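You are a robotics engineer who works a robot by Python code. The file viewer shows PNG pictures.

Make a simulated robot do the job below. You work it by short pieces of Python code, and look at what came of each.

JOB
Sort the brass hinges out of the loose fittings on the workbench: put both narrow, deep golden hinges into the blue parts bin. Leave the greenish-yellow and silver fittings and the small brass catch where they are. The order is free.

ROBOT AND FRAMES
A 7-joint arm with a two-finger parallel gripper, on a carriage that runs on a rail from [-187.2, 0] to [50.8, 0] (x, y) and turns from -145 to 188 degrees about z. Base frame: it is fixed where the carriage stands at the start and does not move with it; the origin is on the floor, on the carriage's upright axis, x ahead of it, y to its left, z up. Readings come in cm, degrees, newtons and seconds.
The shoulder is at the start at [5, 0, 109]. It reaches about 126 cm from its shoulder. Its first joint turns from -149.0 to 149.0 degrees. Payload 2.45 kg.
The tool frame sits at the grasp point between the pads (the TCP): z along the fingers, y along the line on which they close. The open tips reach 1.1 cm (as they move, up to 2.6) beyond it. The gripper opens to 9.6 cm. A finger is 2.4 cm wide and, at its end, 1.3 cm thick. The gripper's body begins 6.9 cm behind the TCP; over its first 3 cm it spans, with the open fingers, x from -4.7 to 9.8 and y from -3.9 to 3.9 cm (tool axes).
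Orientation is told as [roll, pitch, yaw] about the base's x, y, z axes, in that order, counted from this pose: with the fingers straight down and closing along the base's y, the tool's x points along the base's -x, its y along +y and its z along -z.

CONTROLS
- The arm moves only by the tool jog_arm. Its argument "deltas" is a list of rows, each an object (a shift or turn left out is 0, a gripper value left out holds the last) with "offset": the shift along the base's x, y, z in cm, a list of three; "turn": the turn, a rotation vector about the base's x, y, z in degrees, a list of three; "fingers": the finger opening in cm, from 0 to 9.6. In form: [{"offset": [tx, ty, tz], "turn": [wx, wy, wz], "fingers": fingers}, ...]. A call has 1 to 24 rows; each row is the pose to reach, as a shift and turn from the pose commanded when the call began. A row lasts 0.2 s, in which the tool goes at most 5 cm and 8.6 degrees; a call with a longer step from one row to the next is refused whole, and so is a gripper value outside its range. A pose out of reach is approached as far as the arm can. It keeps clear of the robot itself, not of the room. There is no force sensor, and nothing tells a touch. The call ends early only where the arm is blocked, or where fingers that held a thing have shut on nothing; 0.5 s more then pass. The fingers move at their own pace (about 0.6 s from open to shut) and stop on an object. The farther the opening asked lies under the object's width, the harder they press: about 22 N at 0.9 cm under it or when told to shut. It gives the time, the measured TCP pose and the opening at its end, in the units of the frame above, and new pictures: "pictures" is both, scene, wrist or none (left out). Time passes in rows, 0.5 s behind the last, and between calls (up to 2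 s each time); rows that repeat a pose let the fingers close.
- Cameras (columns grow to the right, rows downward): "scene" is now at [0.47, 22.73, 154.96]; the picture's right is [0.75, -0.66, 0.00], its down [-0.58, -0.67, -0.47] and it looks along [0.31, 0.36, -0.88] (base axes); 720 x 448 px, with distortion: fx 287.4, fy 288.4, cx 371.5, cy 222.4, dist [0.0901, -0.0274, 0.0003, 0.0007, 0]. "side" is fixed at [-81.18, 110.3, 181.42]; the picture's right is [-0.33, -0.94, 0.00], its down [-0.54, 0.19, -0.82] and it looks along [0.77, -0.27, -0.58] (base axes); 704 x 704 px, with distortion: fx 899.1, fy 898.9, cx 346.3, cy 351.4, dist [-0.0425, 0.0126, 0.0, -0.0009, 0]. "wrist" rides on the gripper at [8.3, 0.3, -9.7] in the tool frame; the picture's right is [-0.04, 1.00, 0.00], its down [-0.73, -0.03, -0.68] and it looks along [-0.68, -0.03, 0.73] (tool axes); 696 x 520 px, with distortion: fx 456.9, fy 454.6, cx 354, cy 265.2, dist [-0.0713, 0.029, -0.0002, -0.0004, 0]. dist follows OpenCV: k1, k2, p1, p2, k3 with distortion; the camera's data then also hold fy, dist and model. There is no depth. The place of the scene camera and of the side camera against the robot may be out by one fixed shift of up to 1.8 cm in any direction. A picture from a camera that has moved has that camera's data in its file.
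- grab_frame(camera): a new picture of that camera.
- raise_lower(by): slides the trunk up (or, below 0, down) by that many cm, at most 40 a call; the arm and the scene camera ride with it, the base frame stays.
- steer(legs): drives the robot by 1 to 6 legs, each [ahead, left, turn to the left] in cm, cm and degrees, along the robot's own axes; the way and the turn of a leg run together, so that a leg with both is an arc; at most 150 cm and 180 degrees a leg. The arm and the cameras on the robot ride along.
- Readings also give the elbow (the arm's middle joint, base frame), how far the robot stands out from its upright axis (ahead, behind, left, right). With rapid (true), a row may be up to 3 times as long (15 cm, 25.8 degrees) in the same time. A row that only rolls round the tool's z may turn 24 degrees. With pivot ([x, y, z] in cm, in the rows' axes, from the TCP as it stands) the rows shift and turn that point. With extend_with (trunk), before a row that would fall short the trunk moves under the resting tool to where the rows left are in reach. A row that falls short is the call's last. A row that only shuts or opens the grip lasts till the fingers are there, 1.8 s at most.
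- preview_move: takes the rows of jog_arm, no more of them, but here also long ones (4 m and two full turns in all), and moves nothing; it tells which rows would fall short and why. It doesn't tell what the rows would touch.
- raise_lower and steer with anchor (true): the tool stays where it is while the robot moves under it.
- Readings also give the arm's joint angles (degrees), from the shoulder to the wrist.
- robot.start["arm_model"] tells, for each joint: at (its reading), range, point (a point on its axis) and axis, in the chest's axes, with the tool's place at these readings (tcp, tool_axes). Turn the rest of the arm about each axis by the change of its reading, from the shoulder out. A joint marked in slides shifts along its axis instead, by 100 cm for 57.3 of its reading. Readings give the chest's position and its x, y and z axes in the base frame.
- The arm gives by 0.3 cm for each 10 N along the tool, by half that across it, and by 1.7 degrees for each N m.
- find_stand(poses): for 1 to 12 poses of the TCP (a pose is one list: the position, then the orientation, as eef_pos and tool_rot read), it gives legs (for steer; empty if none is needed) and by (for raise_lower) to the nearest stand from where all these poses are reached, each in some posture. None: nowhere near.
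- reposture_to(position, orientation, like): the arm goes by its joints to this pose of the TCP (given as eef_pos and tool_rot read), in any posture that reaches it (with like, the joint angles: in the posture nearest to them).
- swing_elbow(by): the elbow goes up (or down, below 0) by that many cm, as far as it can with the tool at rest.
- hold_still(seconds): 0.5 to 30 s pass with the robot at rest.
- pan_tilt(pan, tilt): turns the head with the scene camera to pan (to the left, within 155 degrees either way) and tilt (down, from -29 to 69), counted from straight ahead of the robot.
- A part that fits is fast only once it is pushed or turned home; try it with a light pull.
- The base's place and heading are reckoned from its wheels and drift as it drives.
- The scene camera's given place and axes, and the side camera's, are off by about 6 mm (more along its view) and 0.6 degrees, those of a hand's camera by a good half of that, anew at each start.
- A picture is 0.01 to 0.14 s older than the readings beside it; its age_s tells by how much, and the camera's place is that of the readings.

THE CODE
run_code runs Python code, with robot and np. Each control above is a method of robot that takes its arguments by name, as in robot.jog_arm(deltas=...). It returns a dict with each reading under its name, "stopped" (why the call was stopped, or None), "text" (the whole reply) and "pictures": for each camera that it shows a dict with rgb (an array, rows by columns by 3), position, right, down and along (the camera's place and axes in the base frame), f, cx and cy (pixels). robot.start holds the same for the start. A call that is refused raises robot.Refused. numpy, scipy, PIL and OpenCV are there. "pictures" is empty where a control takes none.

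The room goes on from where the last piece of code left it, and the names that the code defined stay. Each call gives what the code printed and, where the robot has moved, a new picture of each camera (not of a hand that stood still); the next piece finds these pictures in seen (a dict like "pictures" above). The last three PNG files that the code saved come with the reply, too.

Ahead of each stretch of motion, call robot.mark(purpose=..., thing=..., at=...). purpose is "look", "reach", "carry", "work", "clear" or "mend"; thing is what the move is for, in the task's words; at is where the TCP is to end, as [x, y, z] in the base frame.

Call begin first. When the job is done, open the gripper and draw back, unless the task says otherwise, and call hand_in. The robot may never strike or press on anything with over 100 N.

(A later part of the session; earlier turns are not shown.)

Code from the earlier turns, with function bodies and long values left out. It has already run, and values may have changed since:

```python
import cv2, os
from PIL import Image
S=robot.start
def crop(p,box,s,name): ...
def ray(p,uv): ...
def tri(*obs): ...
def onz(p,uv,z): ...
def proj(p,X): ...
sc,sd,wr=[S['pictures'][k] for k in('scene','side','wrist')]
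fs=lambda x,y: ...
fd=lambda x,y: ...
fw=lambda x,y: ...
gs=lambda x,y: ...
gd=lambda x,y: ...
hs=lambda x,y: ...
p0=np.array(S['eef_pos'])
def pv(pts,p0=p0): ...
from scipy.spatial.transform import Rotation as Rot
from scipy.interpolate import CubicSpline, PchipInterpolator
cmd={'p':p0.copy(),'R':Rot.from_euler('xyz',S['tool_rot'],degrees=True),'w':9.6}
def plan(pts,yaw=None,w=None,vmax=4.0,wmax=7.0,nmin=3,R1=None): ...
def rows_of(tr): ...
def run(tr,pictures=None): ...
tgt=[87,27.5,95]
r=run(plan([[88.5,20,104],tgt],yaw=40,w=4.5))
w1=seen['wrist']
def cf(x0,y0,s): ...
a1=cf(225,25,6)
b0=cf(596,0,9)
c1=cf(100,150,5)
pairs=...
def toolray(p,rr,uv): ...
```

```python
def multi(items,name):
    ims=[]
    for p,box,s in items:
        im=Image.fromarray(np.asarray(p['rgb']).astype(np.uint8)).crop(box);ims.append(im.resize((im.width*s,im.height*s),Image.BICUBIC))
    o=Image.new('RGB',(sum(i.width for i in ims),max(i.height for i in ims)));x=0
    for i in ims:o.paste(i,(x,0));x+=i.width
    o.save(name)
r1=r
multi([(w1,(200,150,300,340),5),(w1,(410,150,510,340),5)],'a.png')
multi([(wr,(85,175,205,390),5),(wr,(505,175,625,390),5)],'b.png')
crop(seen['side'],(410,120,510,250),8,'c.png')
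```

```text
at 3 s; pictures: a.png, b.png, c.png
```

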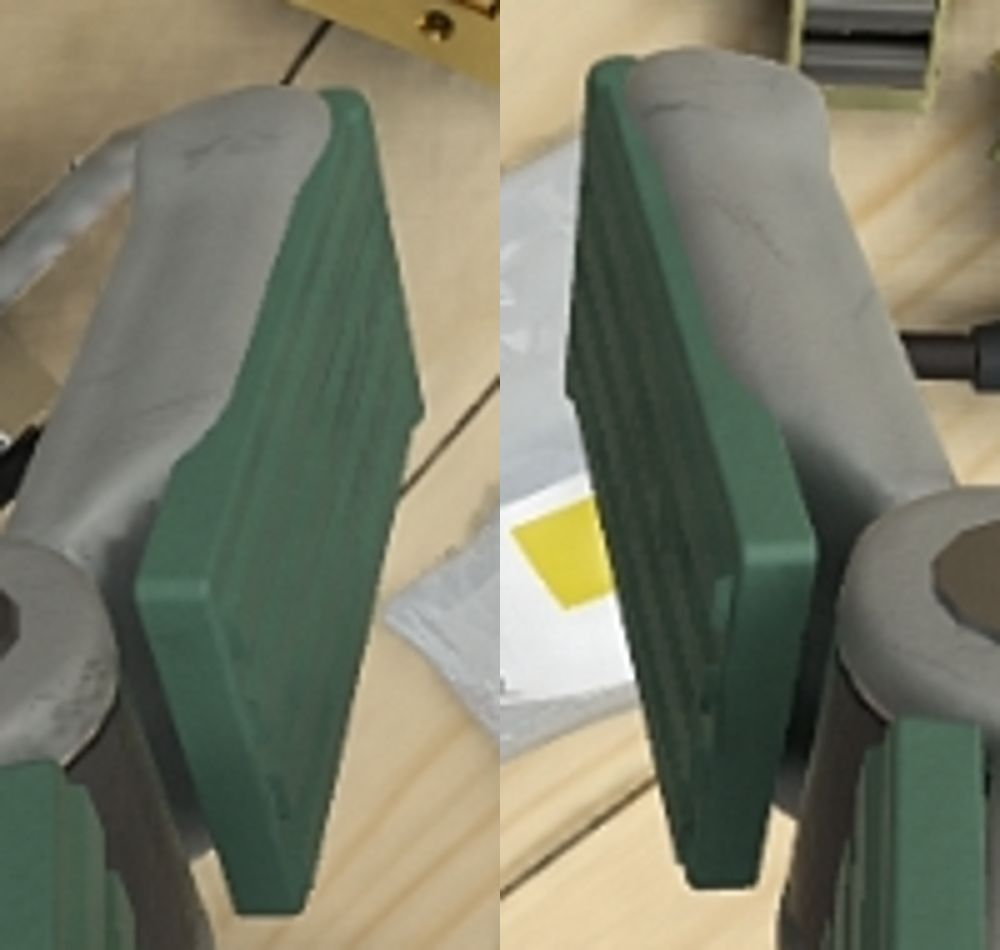

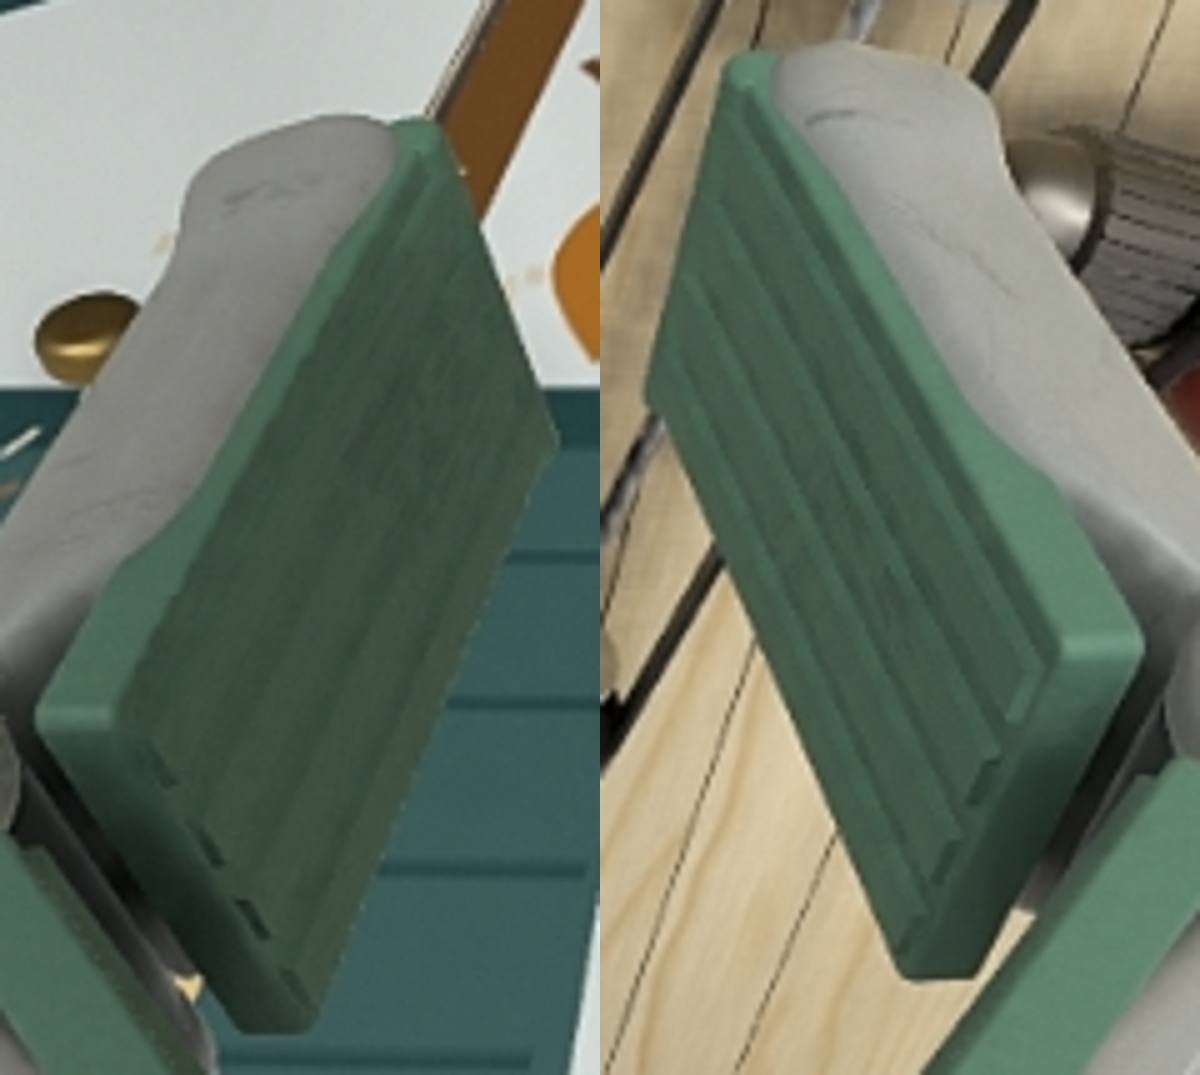

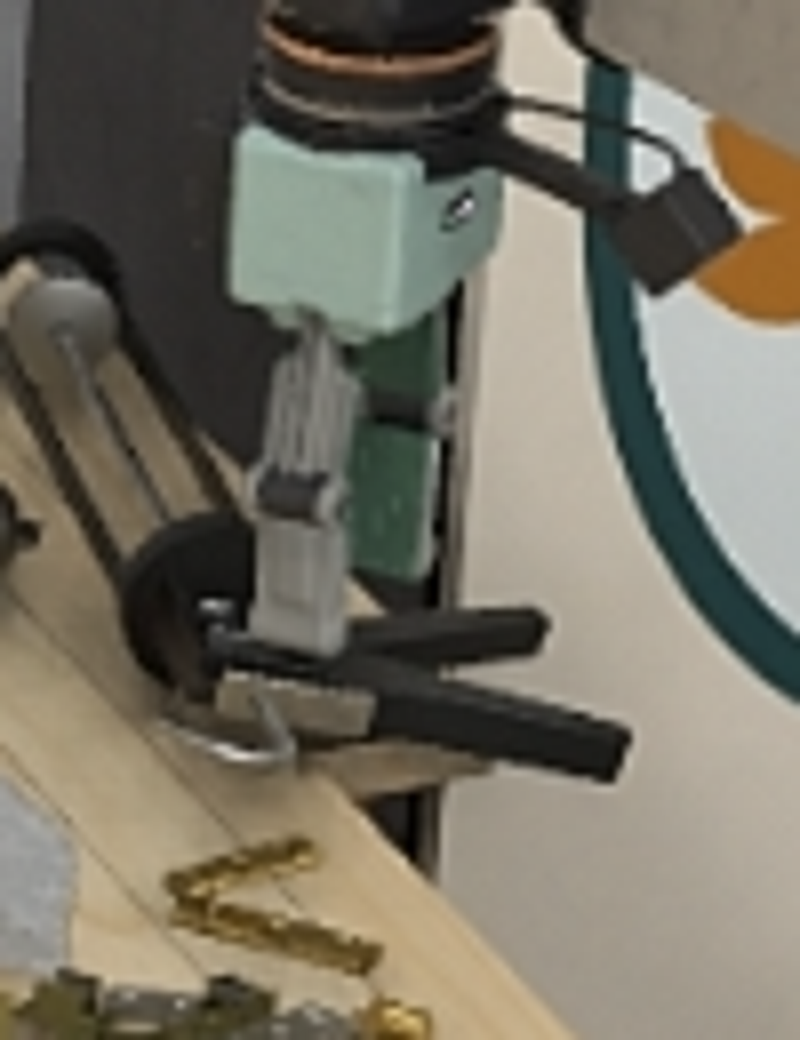

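```python
robot.mark(purpose='reach',thing='first brass hinge',at=[88.1,27.95,84.3])
r2=run(plan([[88.0,27.8,86.0]],yaw=40.3,w=3.0,vmax=3.0))
```

```text
5 rows {'stopped': None, 'time': 4.5, 'eef_pos': [87.95, 27.87, 85.89], 'tool_rot': [-0.2, 0.2, 40.2], 'width': 2.96, 'joint angles': [-18.7, 89.2, 10.9, 12.9, -0.3, -89.3, -21.6]}
at 4 s; pictures: scene, wrist, side
```

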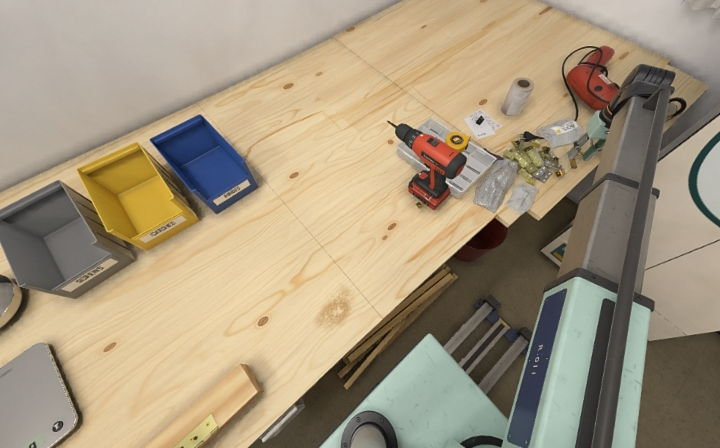

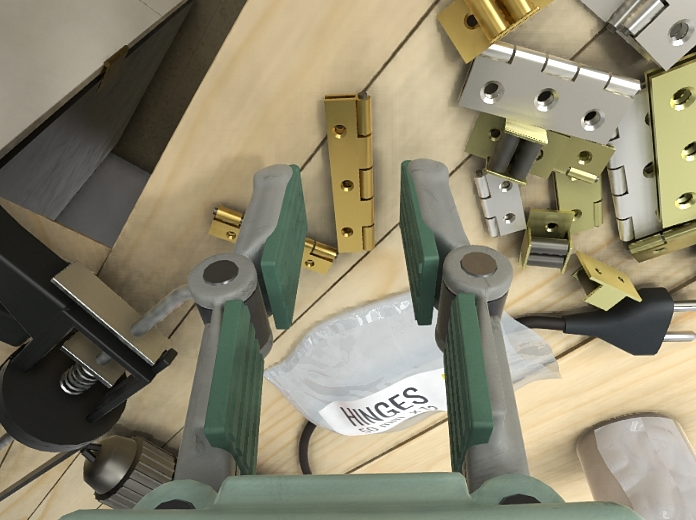

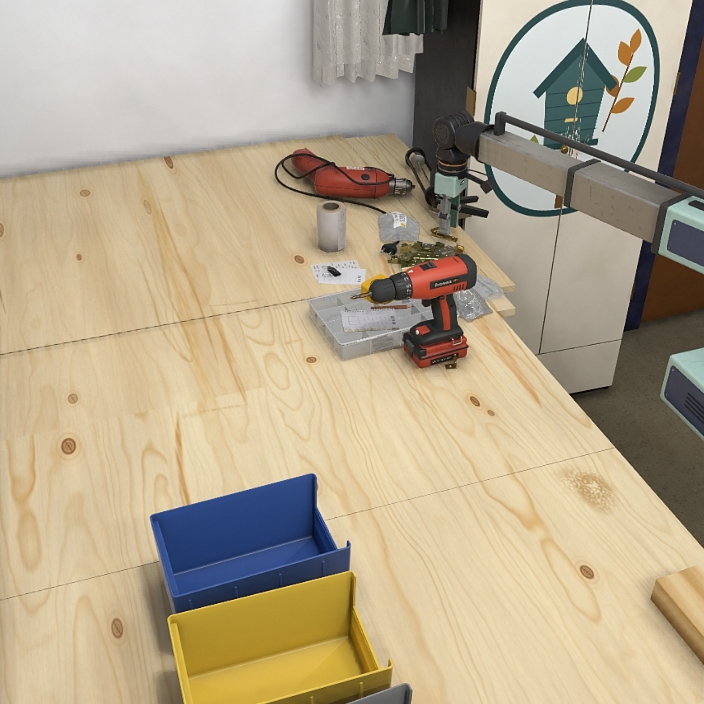

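```python
w2=seen['wrist'];print({a:b for a,b in w2.items() if a!='rgb'})
crop(w2,(250,80,450,290),5,'a.png')
multi([(w2,(190,190,350,290),5)],'b.png')
crop(seen['side'],(410,170,490,250),10,'c.png')
sift=cv2.SIFT_create(contrastThreshold=0.015)
def feats(p):
    g=cv2.cvtColor(np.asarray(p['rgb']).astype(np.uint8),cv2.COLOR_RGB2GRAY);return sift.detectAndCompute(g,None)
def match(p,q,ratio=.75):
    (k1,d1),(k2,d2)=feats(p),feats(q)
    return [(k1[m.queryIdx].pt,k2[m.trainIdx].pt) for m,n in cv2.BFMatcher().knnMatch(d1,d2,k=2) if m.distance<ratio*n.distance]
M=[]
for u,v in match(w1,w2):
    X,e=tri((w1,u),(w2,v))
    if e[0]<.3 and 78<X[2]<95:M.append((u,v,X,e[0]))
for u,v,X,e in M:
    if X[2]<82.6:print(np.round(u),np.round(v),X,e)
```

```text
{'position': array([81.5 , 22.9 , 95.67]), 'right': array([-0.6155,  0.7881, -0.0034]), 'down': array([0.5788, 0.4548, 0.6769]), 'along': array([ 0.5349,  0.4147, -0.7361]), 'f': 456.9, 'cx': 354.0, 'cy': 265.2, 'fy': 454.6, 'dist': array([-0.0713,  0.029 , -0.0002, -0.0004,  0.    ]), 'model': 'radial', 'age_s': 0.049}
[251. 127.] [219. 212.] [92.28 24.99 82.13] 0.01
[293. 292.] [283. 395.] [101.55  33.52  82.07] 0.01
[324. 220.] [318. 323.] [94.84 31.38 82.4 ] 0.14
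[325. 220.] [318. 323.] [94.82 31.38 82.42] 0.15
[329. 325.] [322. 429.] [102.61  37.2   82.49] 0.2
[332. 157.] [336. 251.] [91.   29.37 82.39] 0.02
[335.  62.] [340. 128.] [86.83 26.47 82.39] 0.01
[343.  63.] [352. 130.] [86.66 26.8  82.34] 0.02
[350.  38.] [362.  95.] [85.56 26.37 82.36] 0.03
[351. 115.] [362. 199.] [88.52 28.72 82.31] 0.02
[406.  24.] [447.  76.] [83.63 28.1  81.92] 0.06
[410.  48.] [452. 108.] [84.34 29.06 81.62] 0.04
[412.  50.] [454. 113.] [84.32 29.09 81.93] 0.07
[426.  24.] [477.  79.] [83.1  28.85 81.93] 0.08
[428.  34.] [482.  92.] [83.28 29.14 82.19] 0.06
[433.   3.] [494.  47.] [82.2  28.42 82.15] 0.05
[435.  33.] [491.  88.] [83.09 29.5  81.71] 0.05
[436. 111.] [484. 193.] [85.8  32.15 81.89] 0.04
[446. 143.] [493. 233.] [86.75 33.75 82.03] 0.05
[450.   7.] [518.  53.] [81.87 29.22 81.92] 0.06
[450.   7.] [518.  53.] [81.87 29.22 81.92] 0.06
[451. 103.] [507. 185.] [84.95 32.32 82.25] 0.05
[456. 129.] [510. 216.] [85.82 33.6  82.06] 0.04
[465.  11.] [542.  60.] [81.56 29.84 82.05] 0.05
[475. 133.] [535. 218.] [85.44 34.78 81.6 ] 0.03
[475.  21.] [557.  75.] [81.54 30.4  82.33] 0.04
[485. 140.] [549. 230.] [85.32 35.33 82.02] 0.04
[486. 136.] [551. 225.] [85.13 35.21 82.01] 0.05
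[486. 129.] [552. 216.] [84.88 34.98 81.87] 0.05
[501.  79.] [585. 155.] [82.55 33.31 82.36] 0.05
[514.  24.] [615.  80.] [80.54 31.84 82.37] 0.04
[531. 108.] [618. 188.] [82.62 35.96 81.73] 0.03
[532.  16.] [639.  65.] [79.76 32.56 81.53] 0.04
[538. 236.] [597. 341.] [87.8  42.91 82.15] 0.18
[547. 149.] [634. 240.] [83.51 38.35 82.08] 0.02
[548. 148.] [634. 240.] [83.49 38.38 82.06] 0.04
[560.  35.] [682.  96.] [79.48 33.89 82.32] 0.05
[576. 320.] [635. 424.] [90.79 51.51 82.58] 0.08
[580. 184.] [666. 278.] [83.78 42.25 81.52] 0.05
at 4 s; pictures: a.png, b.png, c.png
```

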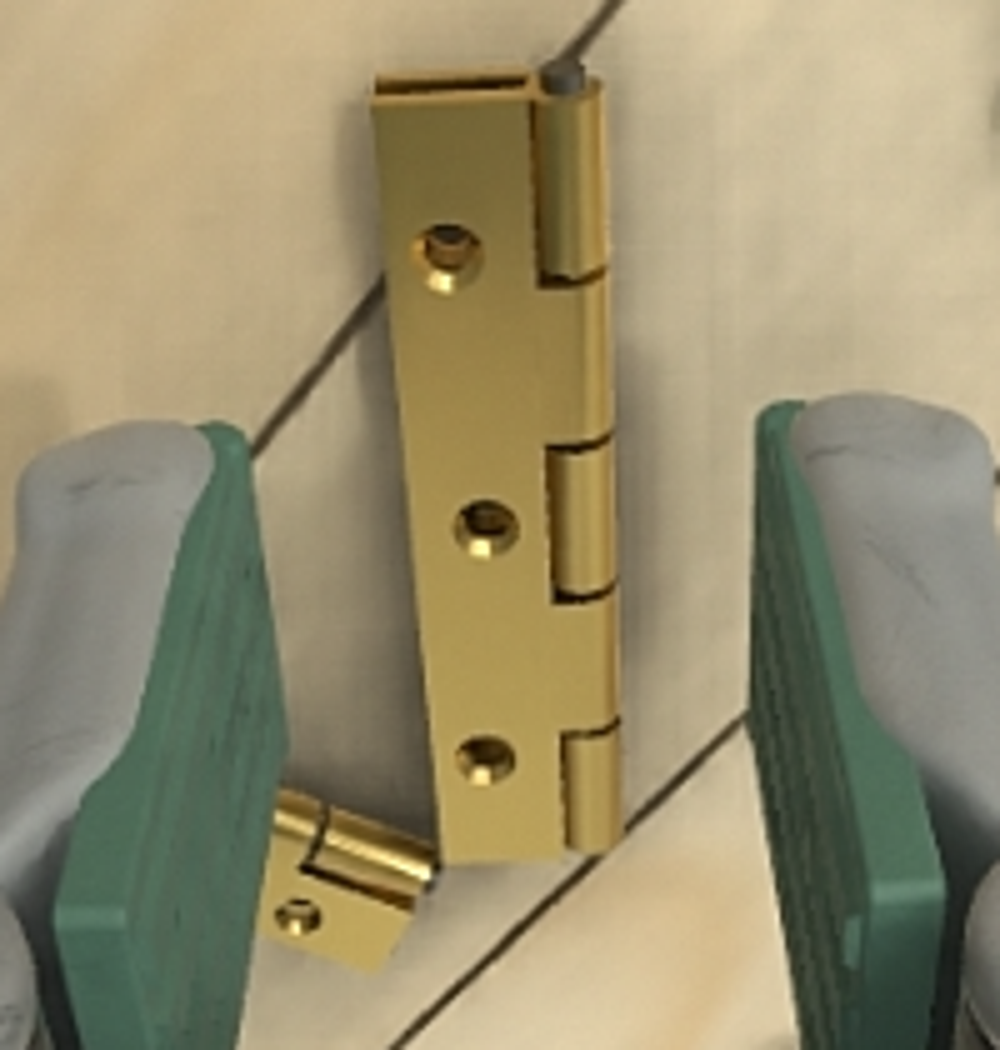

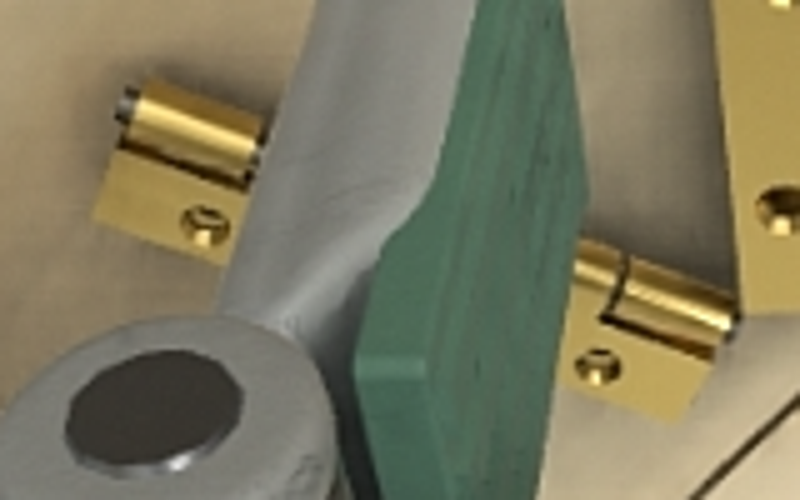

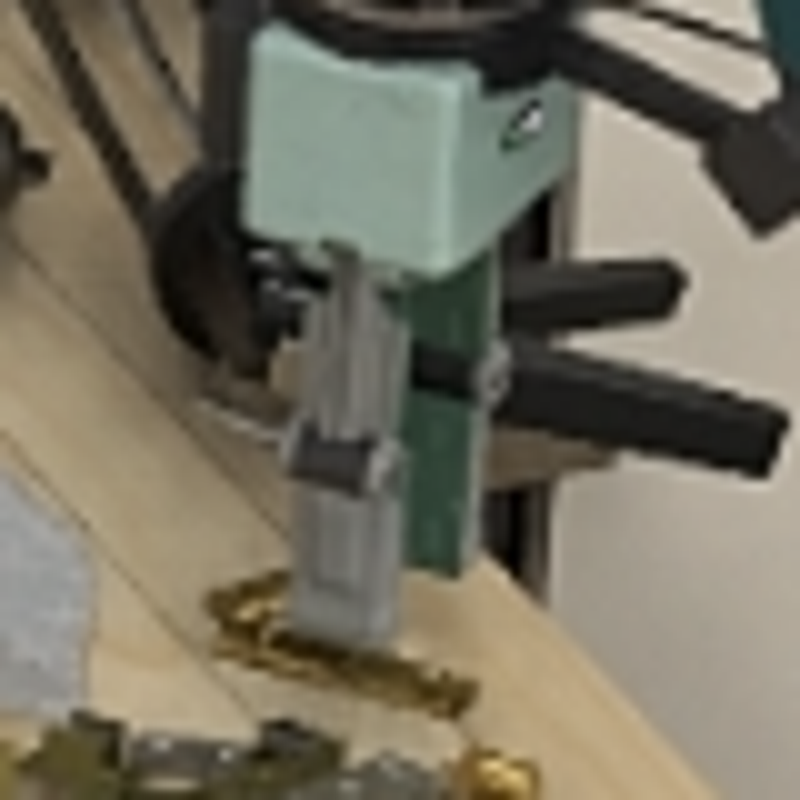

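```python
a2=cf(250,80,5);b2=cf(190,190,5)
def fixcam(p,pos):
    q=dict(p);Rc=np.array([p['right'],p['down'],p['along']]).T
    Rc0=np.array([wr['right'],wr['down'],wr['along']]).T
    q['position']=np.array(pos)+Rc@Rc0.T@np.array([-8.3,.3,9.7]);return q
W0=fixcam(wr,[91.22,3.88,112.44]);W1=fixcam(w1,[87.0,27.65,95.0]);W2=fixcam(w2,[88.0,27.9,86.0])
print(W0['position'],W1['position'],W2['position'])
for n,u,v in[('hA1',a1(659,231),a2(448,260)),('hA2',a1(693,477),a2(486,529)),('hA3',a1(696,701),a2(486,761)),('cA',a1(601,94),a2(371,106)),('cAlow',a1(602,78),a2(375,68)),('cA2',a1(660,804),a2(441,866)),('hB3',a1(535,859),a2(297,917)),('hB1',a1(199,720),b2(205,226)),('cB1',a1(104,708),b2(92,216)),('cB2',a1(603,914),b2(678,423))]:
    print(n,tri((w1,u),(w2,v)),tri((W1,u),(W2,v)))
print(tri((W0,b0(264,124)),(W2,b2(205,226))),tri((W0,b0(648,35)),(W2,a2(297,917))))
def tray(uv):
    o,d=ray(wr,uv);return np.array([8.3,.3,-9.7]),np.diag([-1,1,-1.])@d
l1=cf(200,150,5);rr1=cf(310,150,5);l0=cf(85,175,5);rr0=cf(385,175,5)
for name,L in[('far tip',[(9.59,l0(559,440),rr0(645,395)),(4.47,l1(425,408),rr1(565,388)),(2.96,a2(290,745),a2(747,720))]),
              ('near tip',[(9.59,l0(440,122),rr0(728,56)),(4.47,l1(365,92),rr1(590,60)),(2.96,a2(244,425),a2(758,405))]),
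              ('near top',[(9.59,l0(112,716),rr0(1062,645)),(4.47,l1(208,590),rr1(745,553)),(2.96,a2(124,918),a2(872,892))]),
              ('far top',[(9.59,l0(312,1033),rr0(902,980)),(4.47,l1(303,913),rr1(690,888))])]:
    for w,u,v in L:
        (o,d1),(o,d2)=tray(u),tray(v)
        P1=d1/-d1[0];P2=d2/-d2[0];k=w/(P2[1]-P1[1])
        print(name,w,round(P2[1]-P1[1],4),(o+k*P1).round(2),(o+k*P2).round(2))
```

```text
[ 82.91995976   4.18180428 122.14045912] [ 80.44849417  22.6176869  104.73857576] [81.48079755 22.80199274 95.72503495]
hA1 (array([86.8 , 26.44, 82.72]), [0.02, 0.02]) (array([86.7 , 26.21, 83.07]), [0.05, 0.05])
hA2 (array([88.33, 27.89, 82.46]), [0.02, 0.02]) (array([88.27, 27.68, 82.68]), [0.05, 0.05])
hA3 (array([90.01, 29.17, 82.33]), [0.01, 0.01]) (array([89.99, 28.99, 82.47]), [0.05, 0.05])
cA (array([86.15, 25.43, 83.1 ]), [0.03, 0.03]) (array([86.06, 25.22, 83.46]), [0.04, 0.04])
cAlow (array([86.28, 25.49, 82.2 ]), [0.02, 0.02]) (array([86.18, 25.27, 82.61]), [0.05, 0.05])
cA2 (array([91.02, 29.51, 82.38]), [0.02, 0.02]) (array([91.02, 29.34, 82.47]), [0.05, 0.05])
hB3 (array([92.22, 28.96, 82.3 ]), [0.01, 0.01]) (array([92.26, 28.82, 82.33]), [0.07, 0.07])
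hB1 (array([92.88, 25.8 , 82.28]), [0.02, 0.02]) (array([93.03, 25.67, 82.17]), [0.09, 0.09])
cB1 (array([93.24, 25.06, 82.37]), [0.02, 0.02]) (array([93.43, 24.92, 82.21]), [0.1, 0.1])
cB2 (array([92.28, 29.79, 82.36]), [0.0, 0.0]) (array([92.31, 29.64, 82.41]), [0.07, 0.07])
(array([92.97, 25.73, 82.16]), [0.04, 0.04]) (array([92.29, 28.89, 82.22]), [0.03, 0.03])
far tip 9.59 1.0504 [-0.83 -4.88  0.51] [-0.83  4.71  0.48]
far tip 4.47 0.4884 [-0.85 -2.33  1.94] [-0.85  2.14  1.92]
far tip 2.96 0.3258 [-0.79 -1.57  1.95] [-0.79  1.39  2.06]
near tip 9.59 1.4177 [ 1.54 -4.88  0.48] [1.54 4.71 0.53]
near tip 4.47 0.6626 [ 1.55 -2.33  1.86] [1.55 2.14 1.91]
near tip 2.96 0.442 [ 1.6  -1.58  1.91] [1.6  1.38 1.93]
near top 9.59 1.4536 [ 1.7  -4.87 -3.89] [ 1.7   4.72 -3.87]
near top 4.47 0.7074 [ 1.98 -2.29 -2.83] [ 1.98  2.18 -2.81]
near top 2.96 0.4897 [ 2.26 -1.53 -3.03] [ 2.26  1.43 -3.01]
far top 9.59 1.0832 [-0.55 -4.87 -3.89] [-0.55  4.72 -3.87]
far top 4.47 0.5266 [-0.19 -2.3  -2.79] [-0.19  2.17 -2.79]
at 4 s; pictures: none, as the robot has not moved
```

```python
robot.mark(purpose='reach',thing='first brass hinge',at=[88.2,28.02,83.95])
r3=run(plan([[88.2,28.02,83.95]],vmax=1.0))
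```

```text
3 rows {'stopped': None, 'time': 5.5, 'eef_pos': [88.11, 28.35, 84.11], 'tool_rot': [-0.2, 0.2, 40.5], 'width': 2.96, 'joint angles': [-18.8, 87.9, 11.0, 13.0, -0.3, -88.0, -21.6]}
at 6 s; pictures: scene, wrist, side
```

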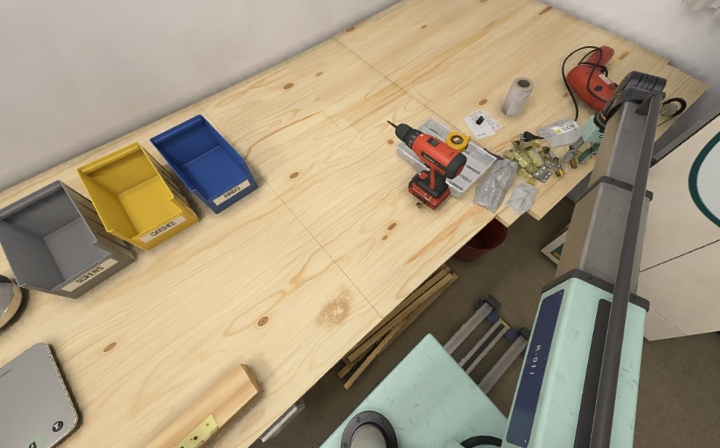

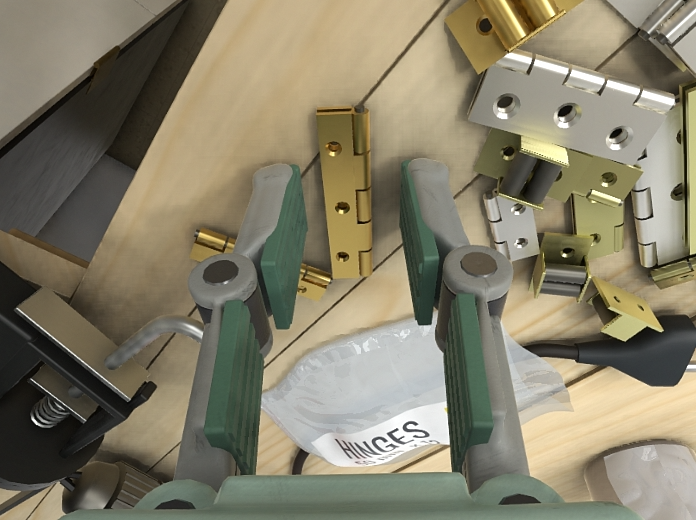

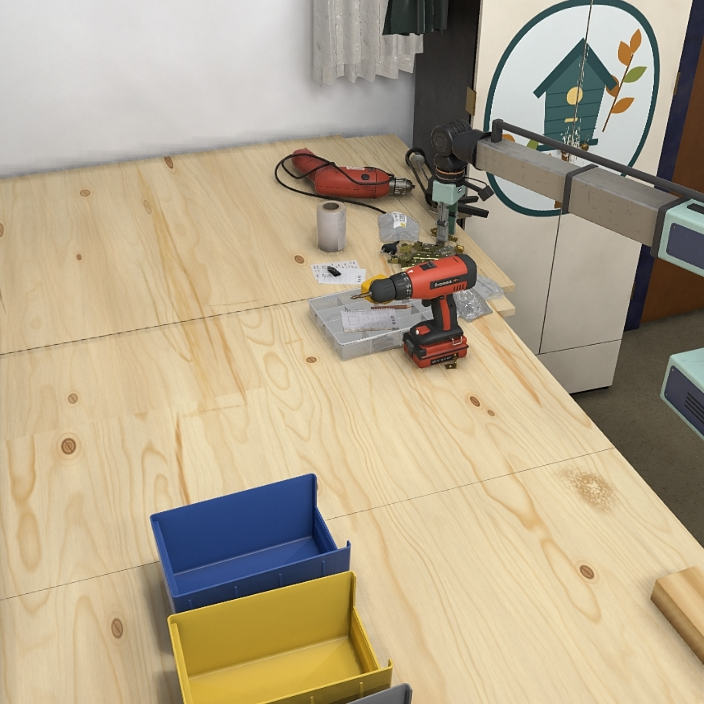

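```python
w3=seen['wrist'];print(w3['position'],r3['elbow'],r2['elbow'],r1['elbow'])
crop(w3,(250,90,450,300),5,'a.png')
crop(seen['side'],(410,190,490,270),10,'c.png')
from scipy.optimize import least_squares
def track(p,q,pts,z):
    # warp q to p through the plane z, then refine by LK
    c=[(300,100),(600,100),(600,300),(300,300)]
    H=cv2.getPerspectiveTransform(np.float32(c),np.float32(proj(q,np.array([onz(p,u,z) for u in c]))))
    g=lambda x:cv2.cvtColor(np.asarray(x['rgb']).astype(np.uint8),cv2.COLOR_RGB2GRAY)
    qw=cv2.warpPerspective(g(q),H,(696,520),flags=cv2.INTER_CUBIC|cv2.WARP_INVERSE_MAP)
    n,st,er=cv2.calcOpticalFlowPyrLK(g(p),qw,np.float32(pts)[:,None],None,winSize=(13,13),maxLevel=2)
    return cv2.perspectiveTransform(n,H)[:,0],er[:,0]+100*(1-st[:,0])
mask=np.zeros((520,696),np.uint8);mask[90:255,320:380]=1;mask[30:240,465:640]=1;mask[240:310,520:640]=1;mask[300:430,280:430]=1
pts=cv2.goodFeaturesToTrack(cv2.cvtColor(np.asarray(w2['rgb']).astype(np.uint8),cv2.COLOR_RGB2GRAY),120,.02,7,mask=mask)[:,0]
q1,e1=track(w2,w1,pts,82.3);q3,e3=track(w2,w3,pts,82.3)
ok=(e1<14)&(e3<10);print(ok.sum())
for P1,P2 in[(w1,w2),(W1,W2)]:
    X=np.array([tri((P1,a),(P2,b))[0] for a,b in zip(q1[ok],pts[ok])])
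    def res(t):
        q=dict(w2);q['position']=P2['position']+t[:3]
        Rr=Rot.from_rotvec(t[3:],degrees=True)
        for k in('right','down','along'):q[k]=Rr.apply(w2[k])
        return np.r_[(proj(q,X)-q3[ok]).ravel(),t[3:]*5]
    o=least_squares(res,[0,0,-2,0,0,0],loss='soft_l1',f_scale=.5);print(o.x.round(2),np.median(abs(o.fun)))
```

```text
[81.66 23.17 93.79] [78.82, 25.3, 106.19] [78.45, 24.67, 107.92] [77.57, 24.83, 115.61]
2
[ 0.25  0.32 -1.88  0.   -0.    0.46] 0.05541252271518715
[ 0.32  0.29 -1.9   0.   -0.    0.46] 0.05460308225906374
at 6 s; pictures: a.png, c.png
```

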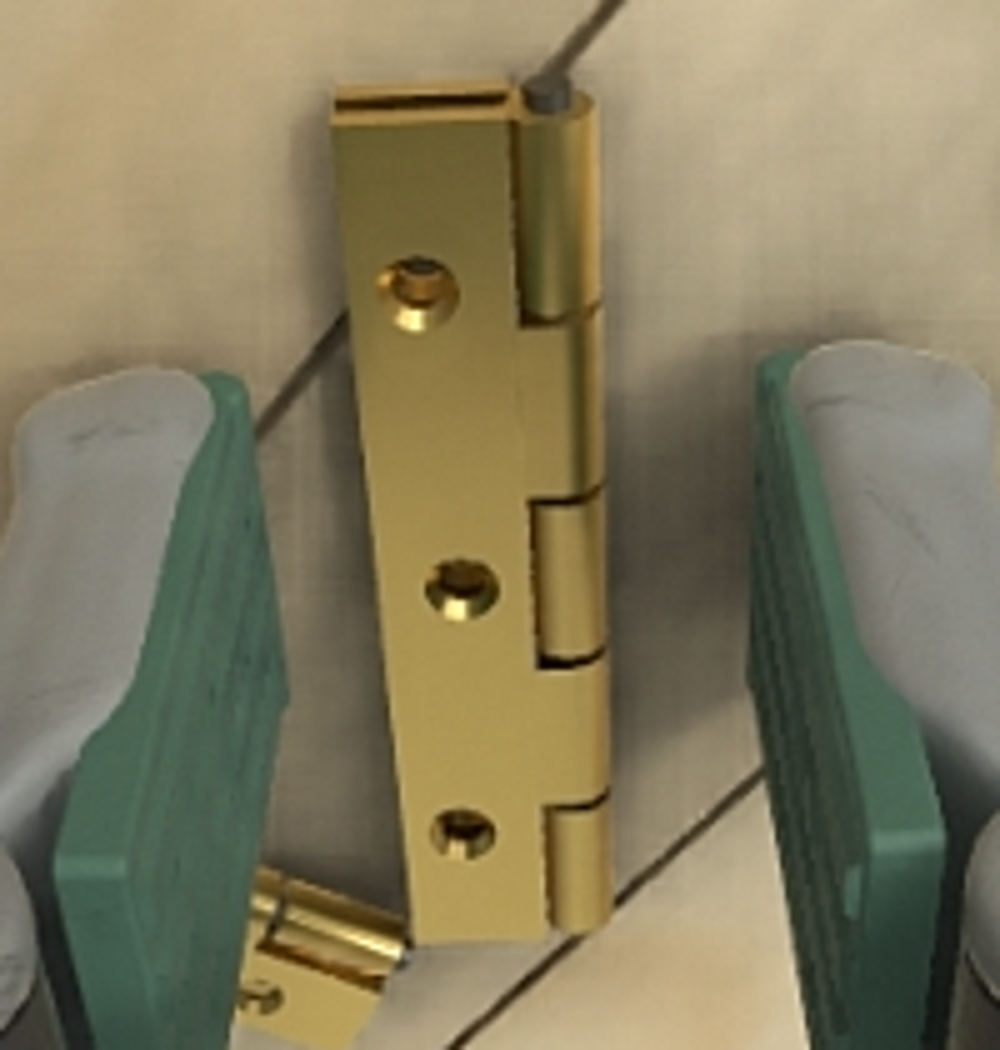

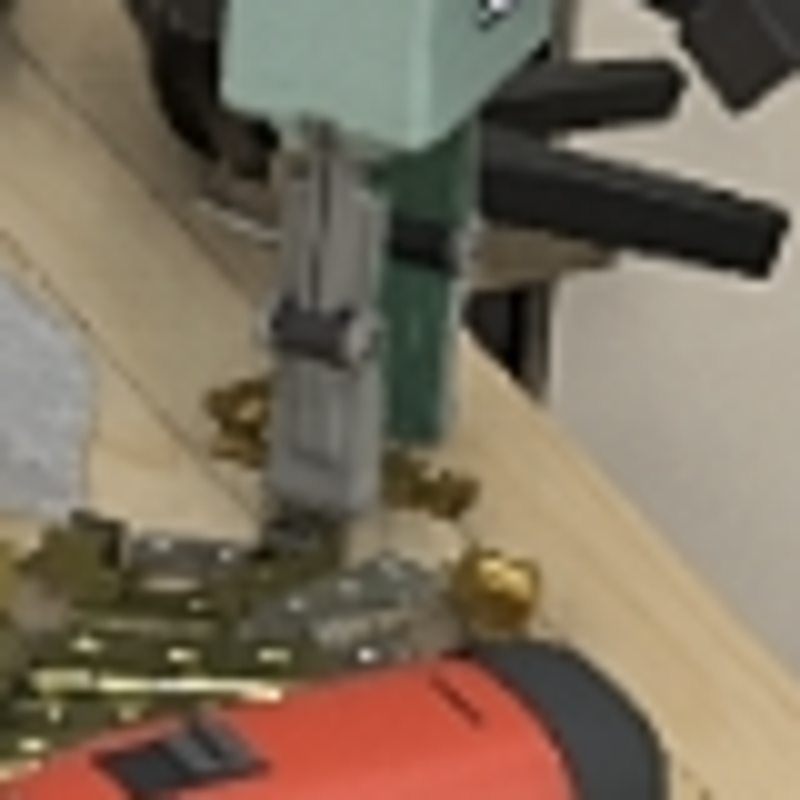

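```python
r4=run([(cmd['p'],cmd['R'],0.0)])
```

```text
1 rows {'stopped': None, 'time': 6.3, 'eef_pos': [88.18, 28.24, 83.95], 'tool_rot': [-0.2, 0.2, 40.5], 'width': 0.0, 'joint angles': [-18.8, 87.9, 11.0, 13.0, -0.3, -88.0, -21.6]}
at 6 s; pictures: scene, wrist, side
```

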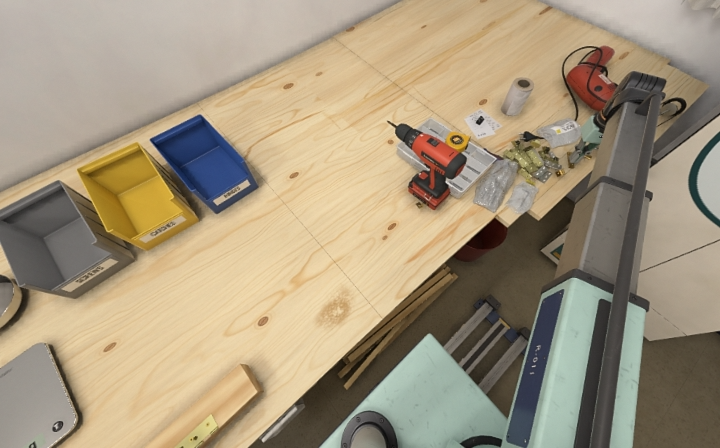

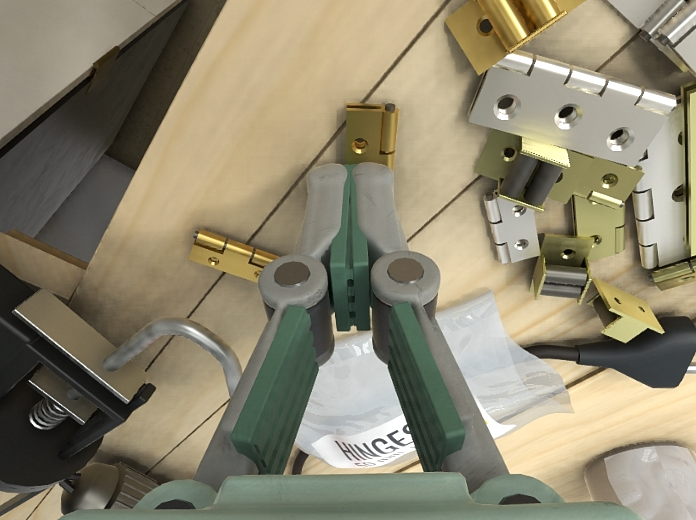

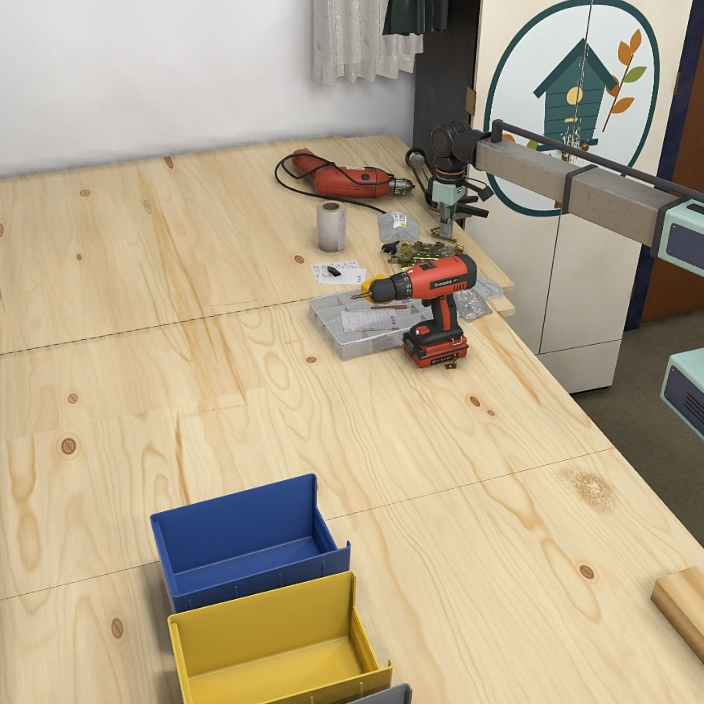

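```python
w4=seen['wrist']
print(onz(w4,(360,146),82.0)-onz(w4,(333.3,148.5),82.0))
lat=np.array([-np.sin(np.radians(40.3)),np.cos(np.radians(40.3)),0])
pA=cmd['p']+0.6*lat
robot.mark(purpose='mend',thing='first brass hinge',at=[float(pA[0]),float(pA[1]),83.4])
r5=run([(cmd['p']+[0,0,.4],cmd['R'],None),(pA+[0,0,.4],cmd['R'],3.0),(pA+[0,0,.4],cmd['R'],3.0)])
```

```text
[-0.52  0.55  0.  ]
3 rows {'stopped': None, 'time': 7.1, 'eef_pos': [87.78, 28.51, 84.52], 'tool_rot': [-0.3, 0.2, 40.4], 'width': 2.98, 'joint angles': [-19.1, 88.2, 10.9, 12.9, -0.3, -88.3, -21.3]}
at 7 s; pictures: scene, wrist, side
```

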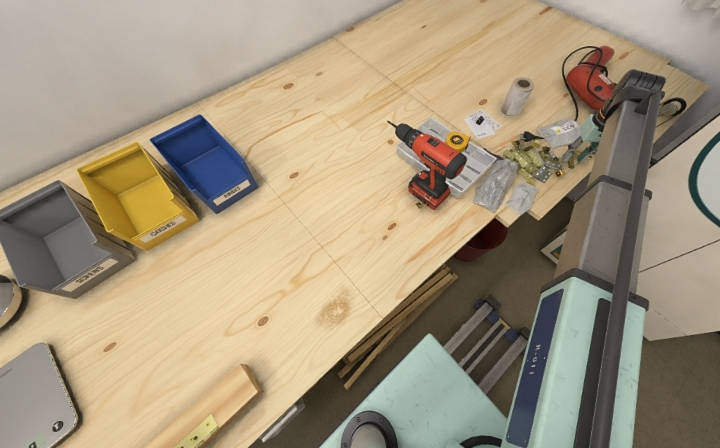

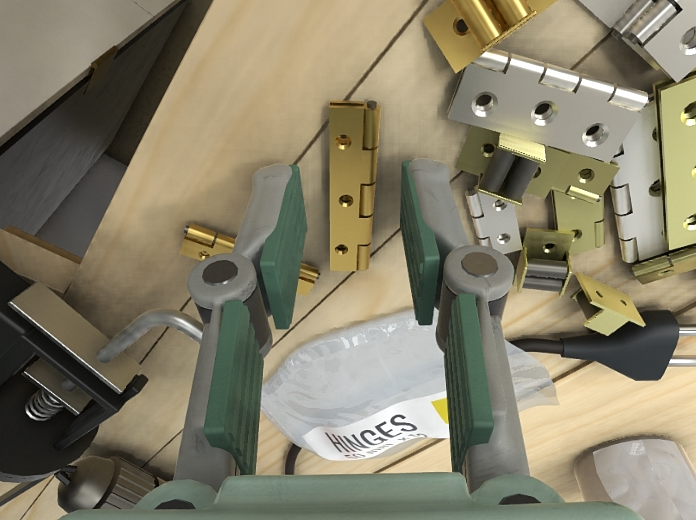

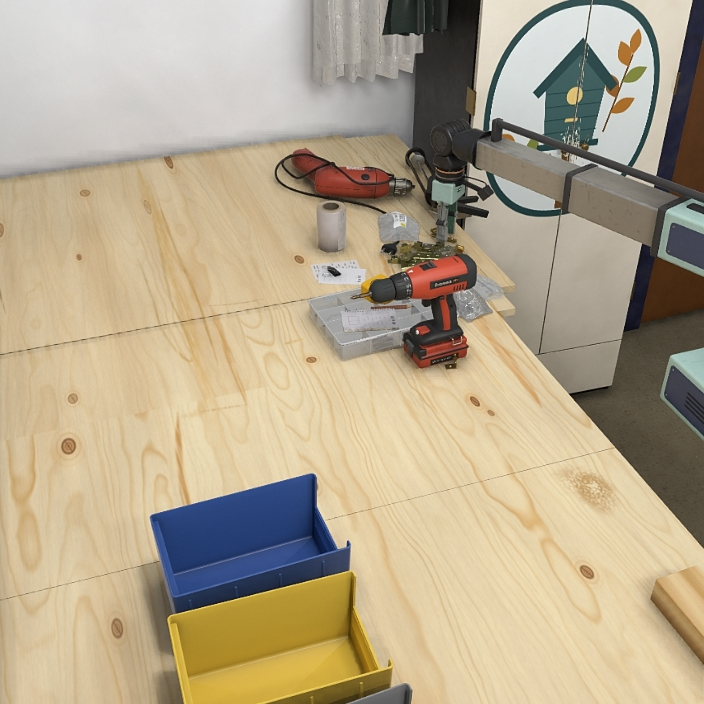

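```python
w5=seen['wrist']
Q=np.array([onz(w5,q,81.9) for q in[(330,106),(380,108),(368,270),(330,271)]]);d=(Q[2]+Q[3]-Q[0]-Q[1])/2
yA=np.degrees(np.arctan2(d[1],d[0]));print(Q.mean(0),np.linalg.norm(d),yA,onz(w5,(455,167),81.6))
r6=run(plan([[pA[0]+.08,pA[1]+.05,83.4]],yaw=yA,w=2.6,vmax=1.0,nmin=2))
```

```text
[87.94 28.56 81.9 ] 6.260391361568384 36.22923671726783 [85.11 30.45 81.6 ]
2 rows {'stopped': None, 'time': 7.9, 'eef_pos': [87.75, 28.54, 83.68], 'tool_rot': [-0.1, 0.2, 36.4], 'width': 2.63, 'joint angles': [-19.1, 87.6, 11.0, 13.0, -0.3, -87.7, -17.3]}
at 8 s; pictures: scene, wrist, side
```

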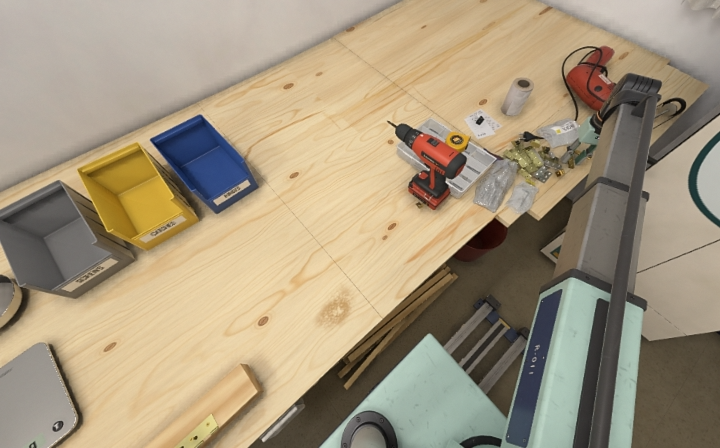

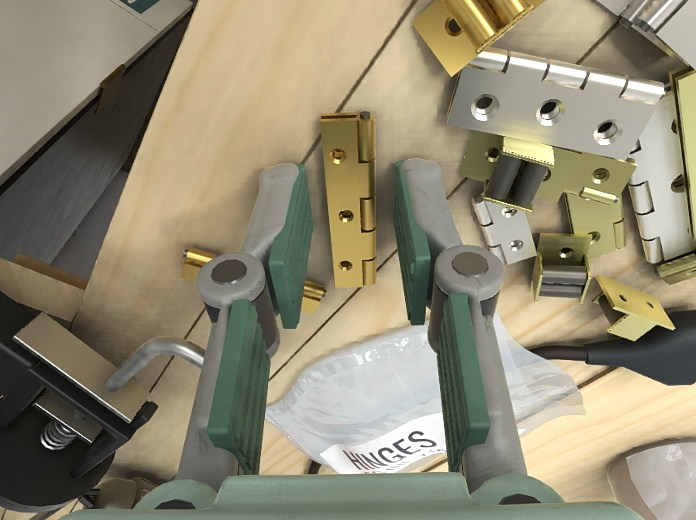

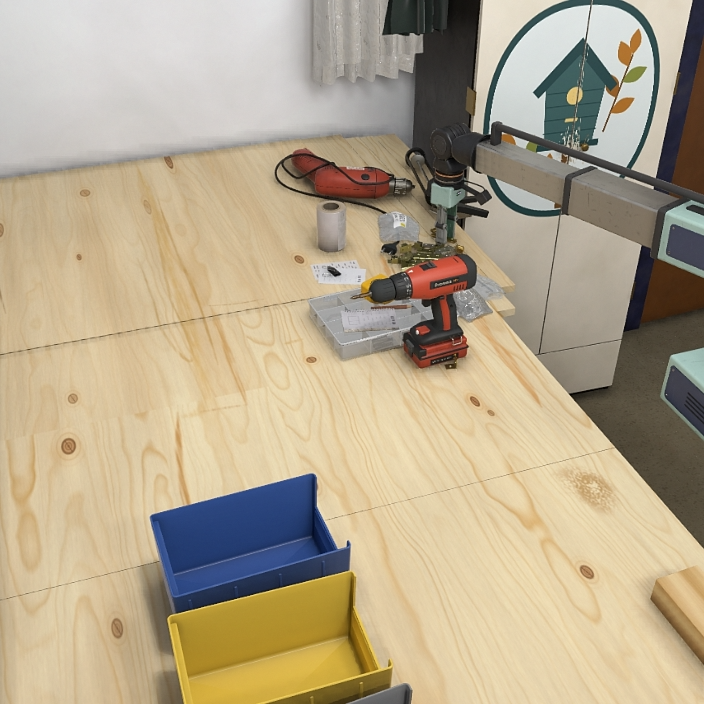

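```python
w6=seen['wrist']
r7=run([(cmd['p'],cmd['R'],0.0)])
```

```text
1 rows {'stopped': None, 'time': 8.4, 'eef_pos': [87.8, 28.65, 83.72], 'tool_rot': [-0.1, 0.1, 36.4], 'width': 1.45, 'joint angles': [-19.1, 87.6, 10.9, 13.0, -0.1, -87.6, -17.3]}
at 8 s; pictures: scene, wrist, side
```

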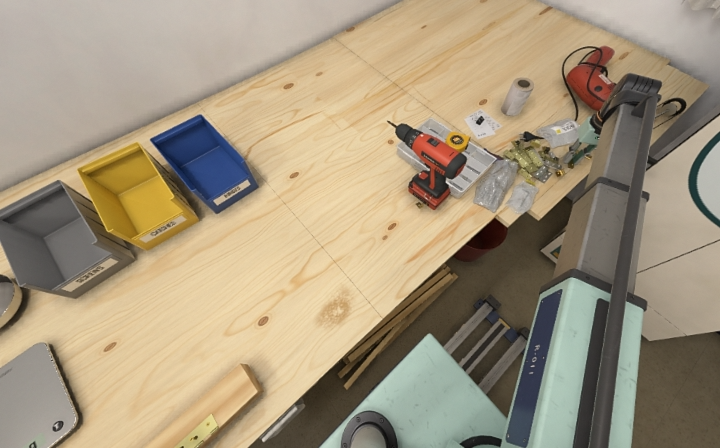

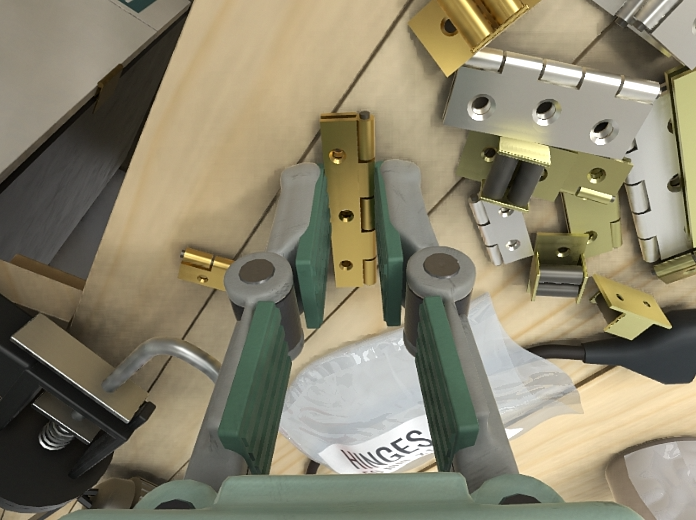

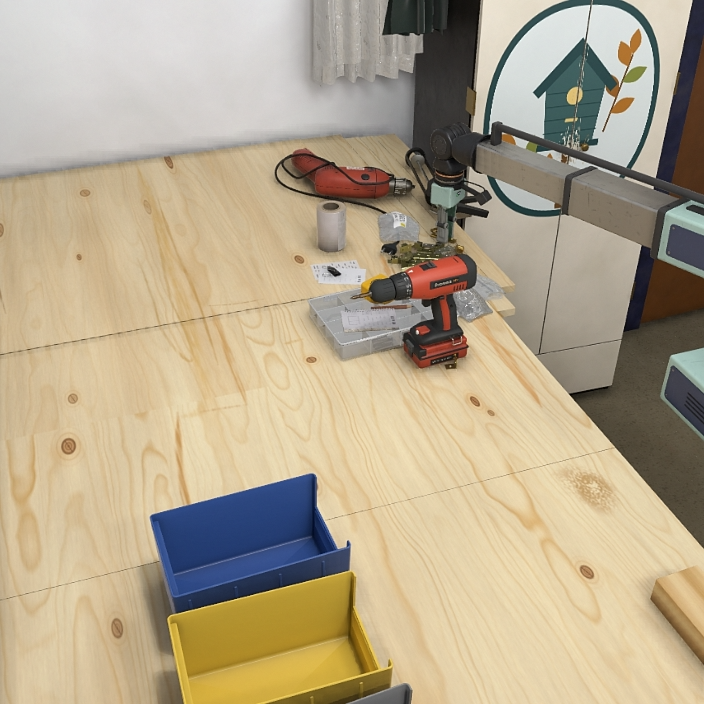

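```python
w7=seen['wrist']
robot.mark(purpose='carry',thing='first brass hinge to the blue parts bin',at=[1.5,96,85])
r8=run(plan([[cmd['p'][0],cmd['p'][1],93]],vmax=3.0))
```

```text
5 rows {'stopped': 'stopped in row 3: the held thing left the tool; the commanded pose is now the measured one', 'time': 9.4, 'eef_pos': [87.98, 28.6, 88.98], 'tool_rot': [-0.2, 0.2, 36.3], 'width': 0.0, 'joint angles': [-19.2, 91.1, 11.0, 13.0, -0.3, -91.2, -17.2]}
time: 9.4
eef_pos: [87.98, 28.6, 88.98]
tool_rot: [-0.2, 0.2, 36.3]
width: 0.0
joint angles: [-19.2, 91.1, 11.0, 13.0, -0.3, -91.2, -17.2]
elbow: [78.4, 25.49, 110.66]
joints allow a turn about the tool's z of: [190.0, -150.0]
trunk travel left (down, up): [-59.5, 11.5]
robot x, y, heading: [-0.09, 0.29, -0.2]
stands out: [92.7, 208.2, 33.5, 21.9]
chest position: [0.06, 0.08, 108.93]
chest axes: [[1.0, 0.0, 0.0], [0.0, 1.0, 0.0], [0.0, 0.0, 1.0]]
head pan, tilt: [49.0, 61.7]
stopped in row 3: the held thing left the tool; the commanded pose is now the measured one
Traceback (most recent call last):
  File "code18", line 4, in <module>
    r8=run(plan([[cmd['p'][0],cmd['p'][1],93]],vmax=3.0))
  File "code5", line 38, in run
    print(r['text']);raise RuntimeError('stopped')
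                     ^^^^^^^^^^^^^^^^^^^^^^^^^^^^^
RuntimeError: stopped
at 9 s; pictures: scene, wrist, side
```

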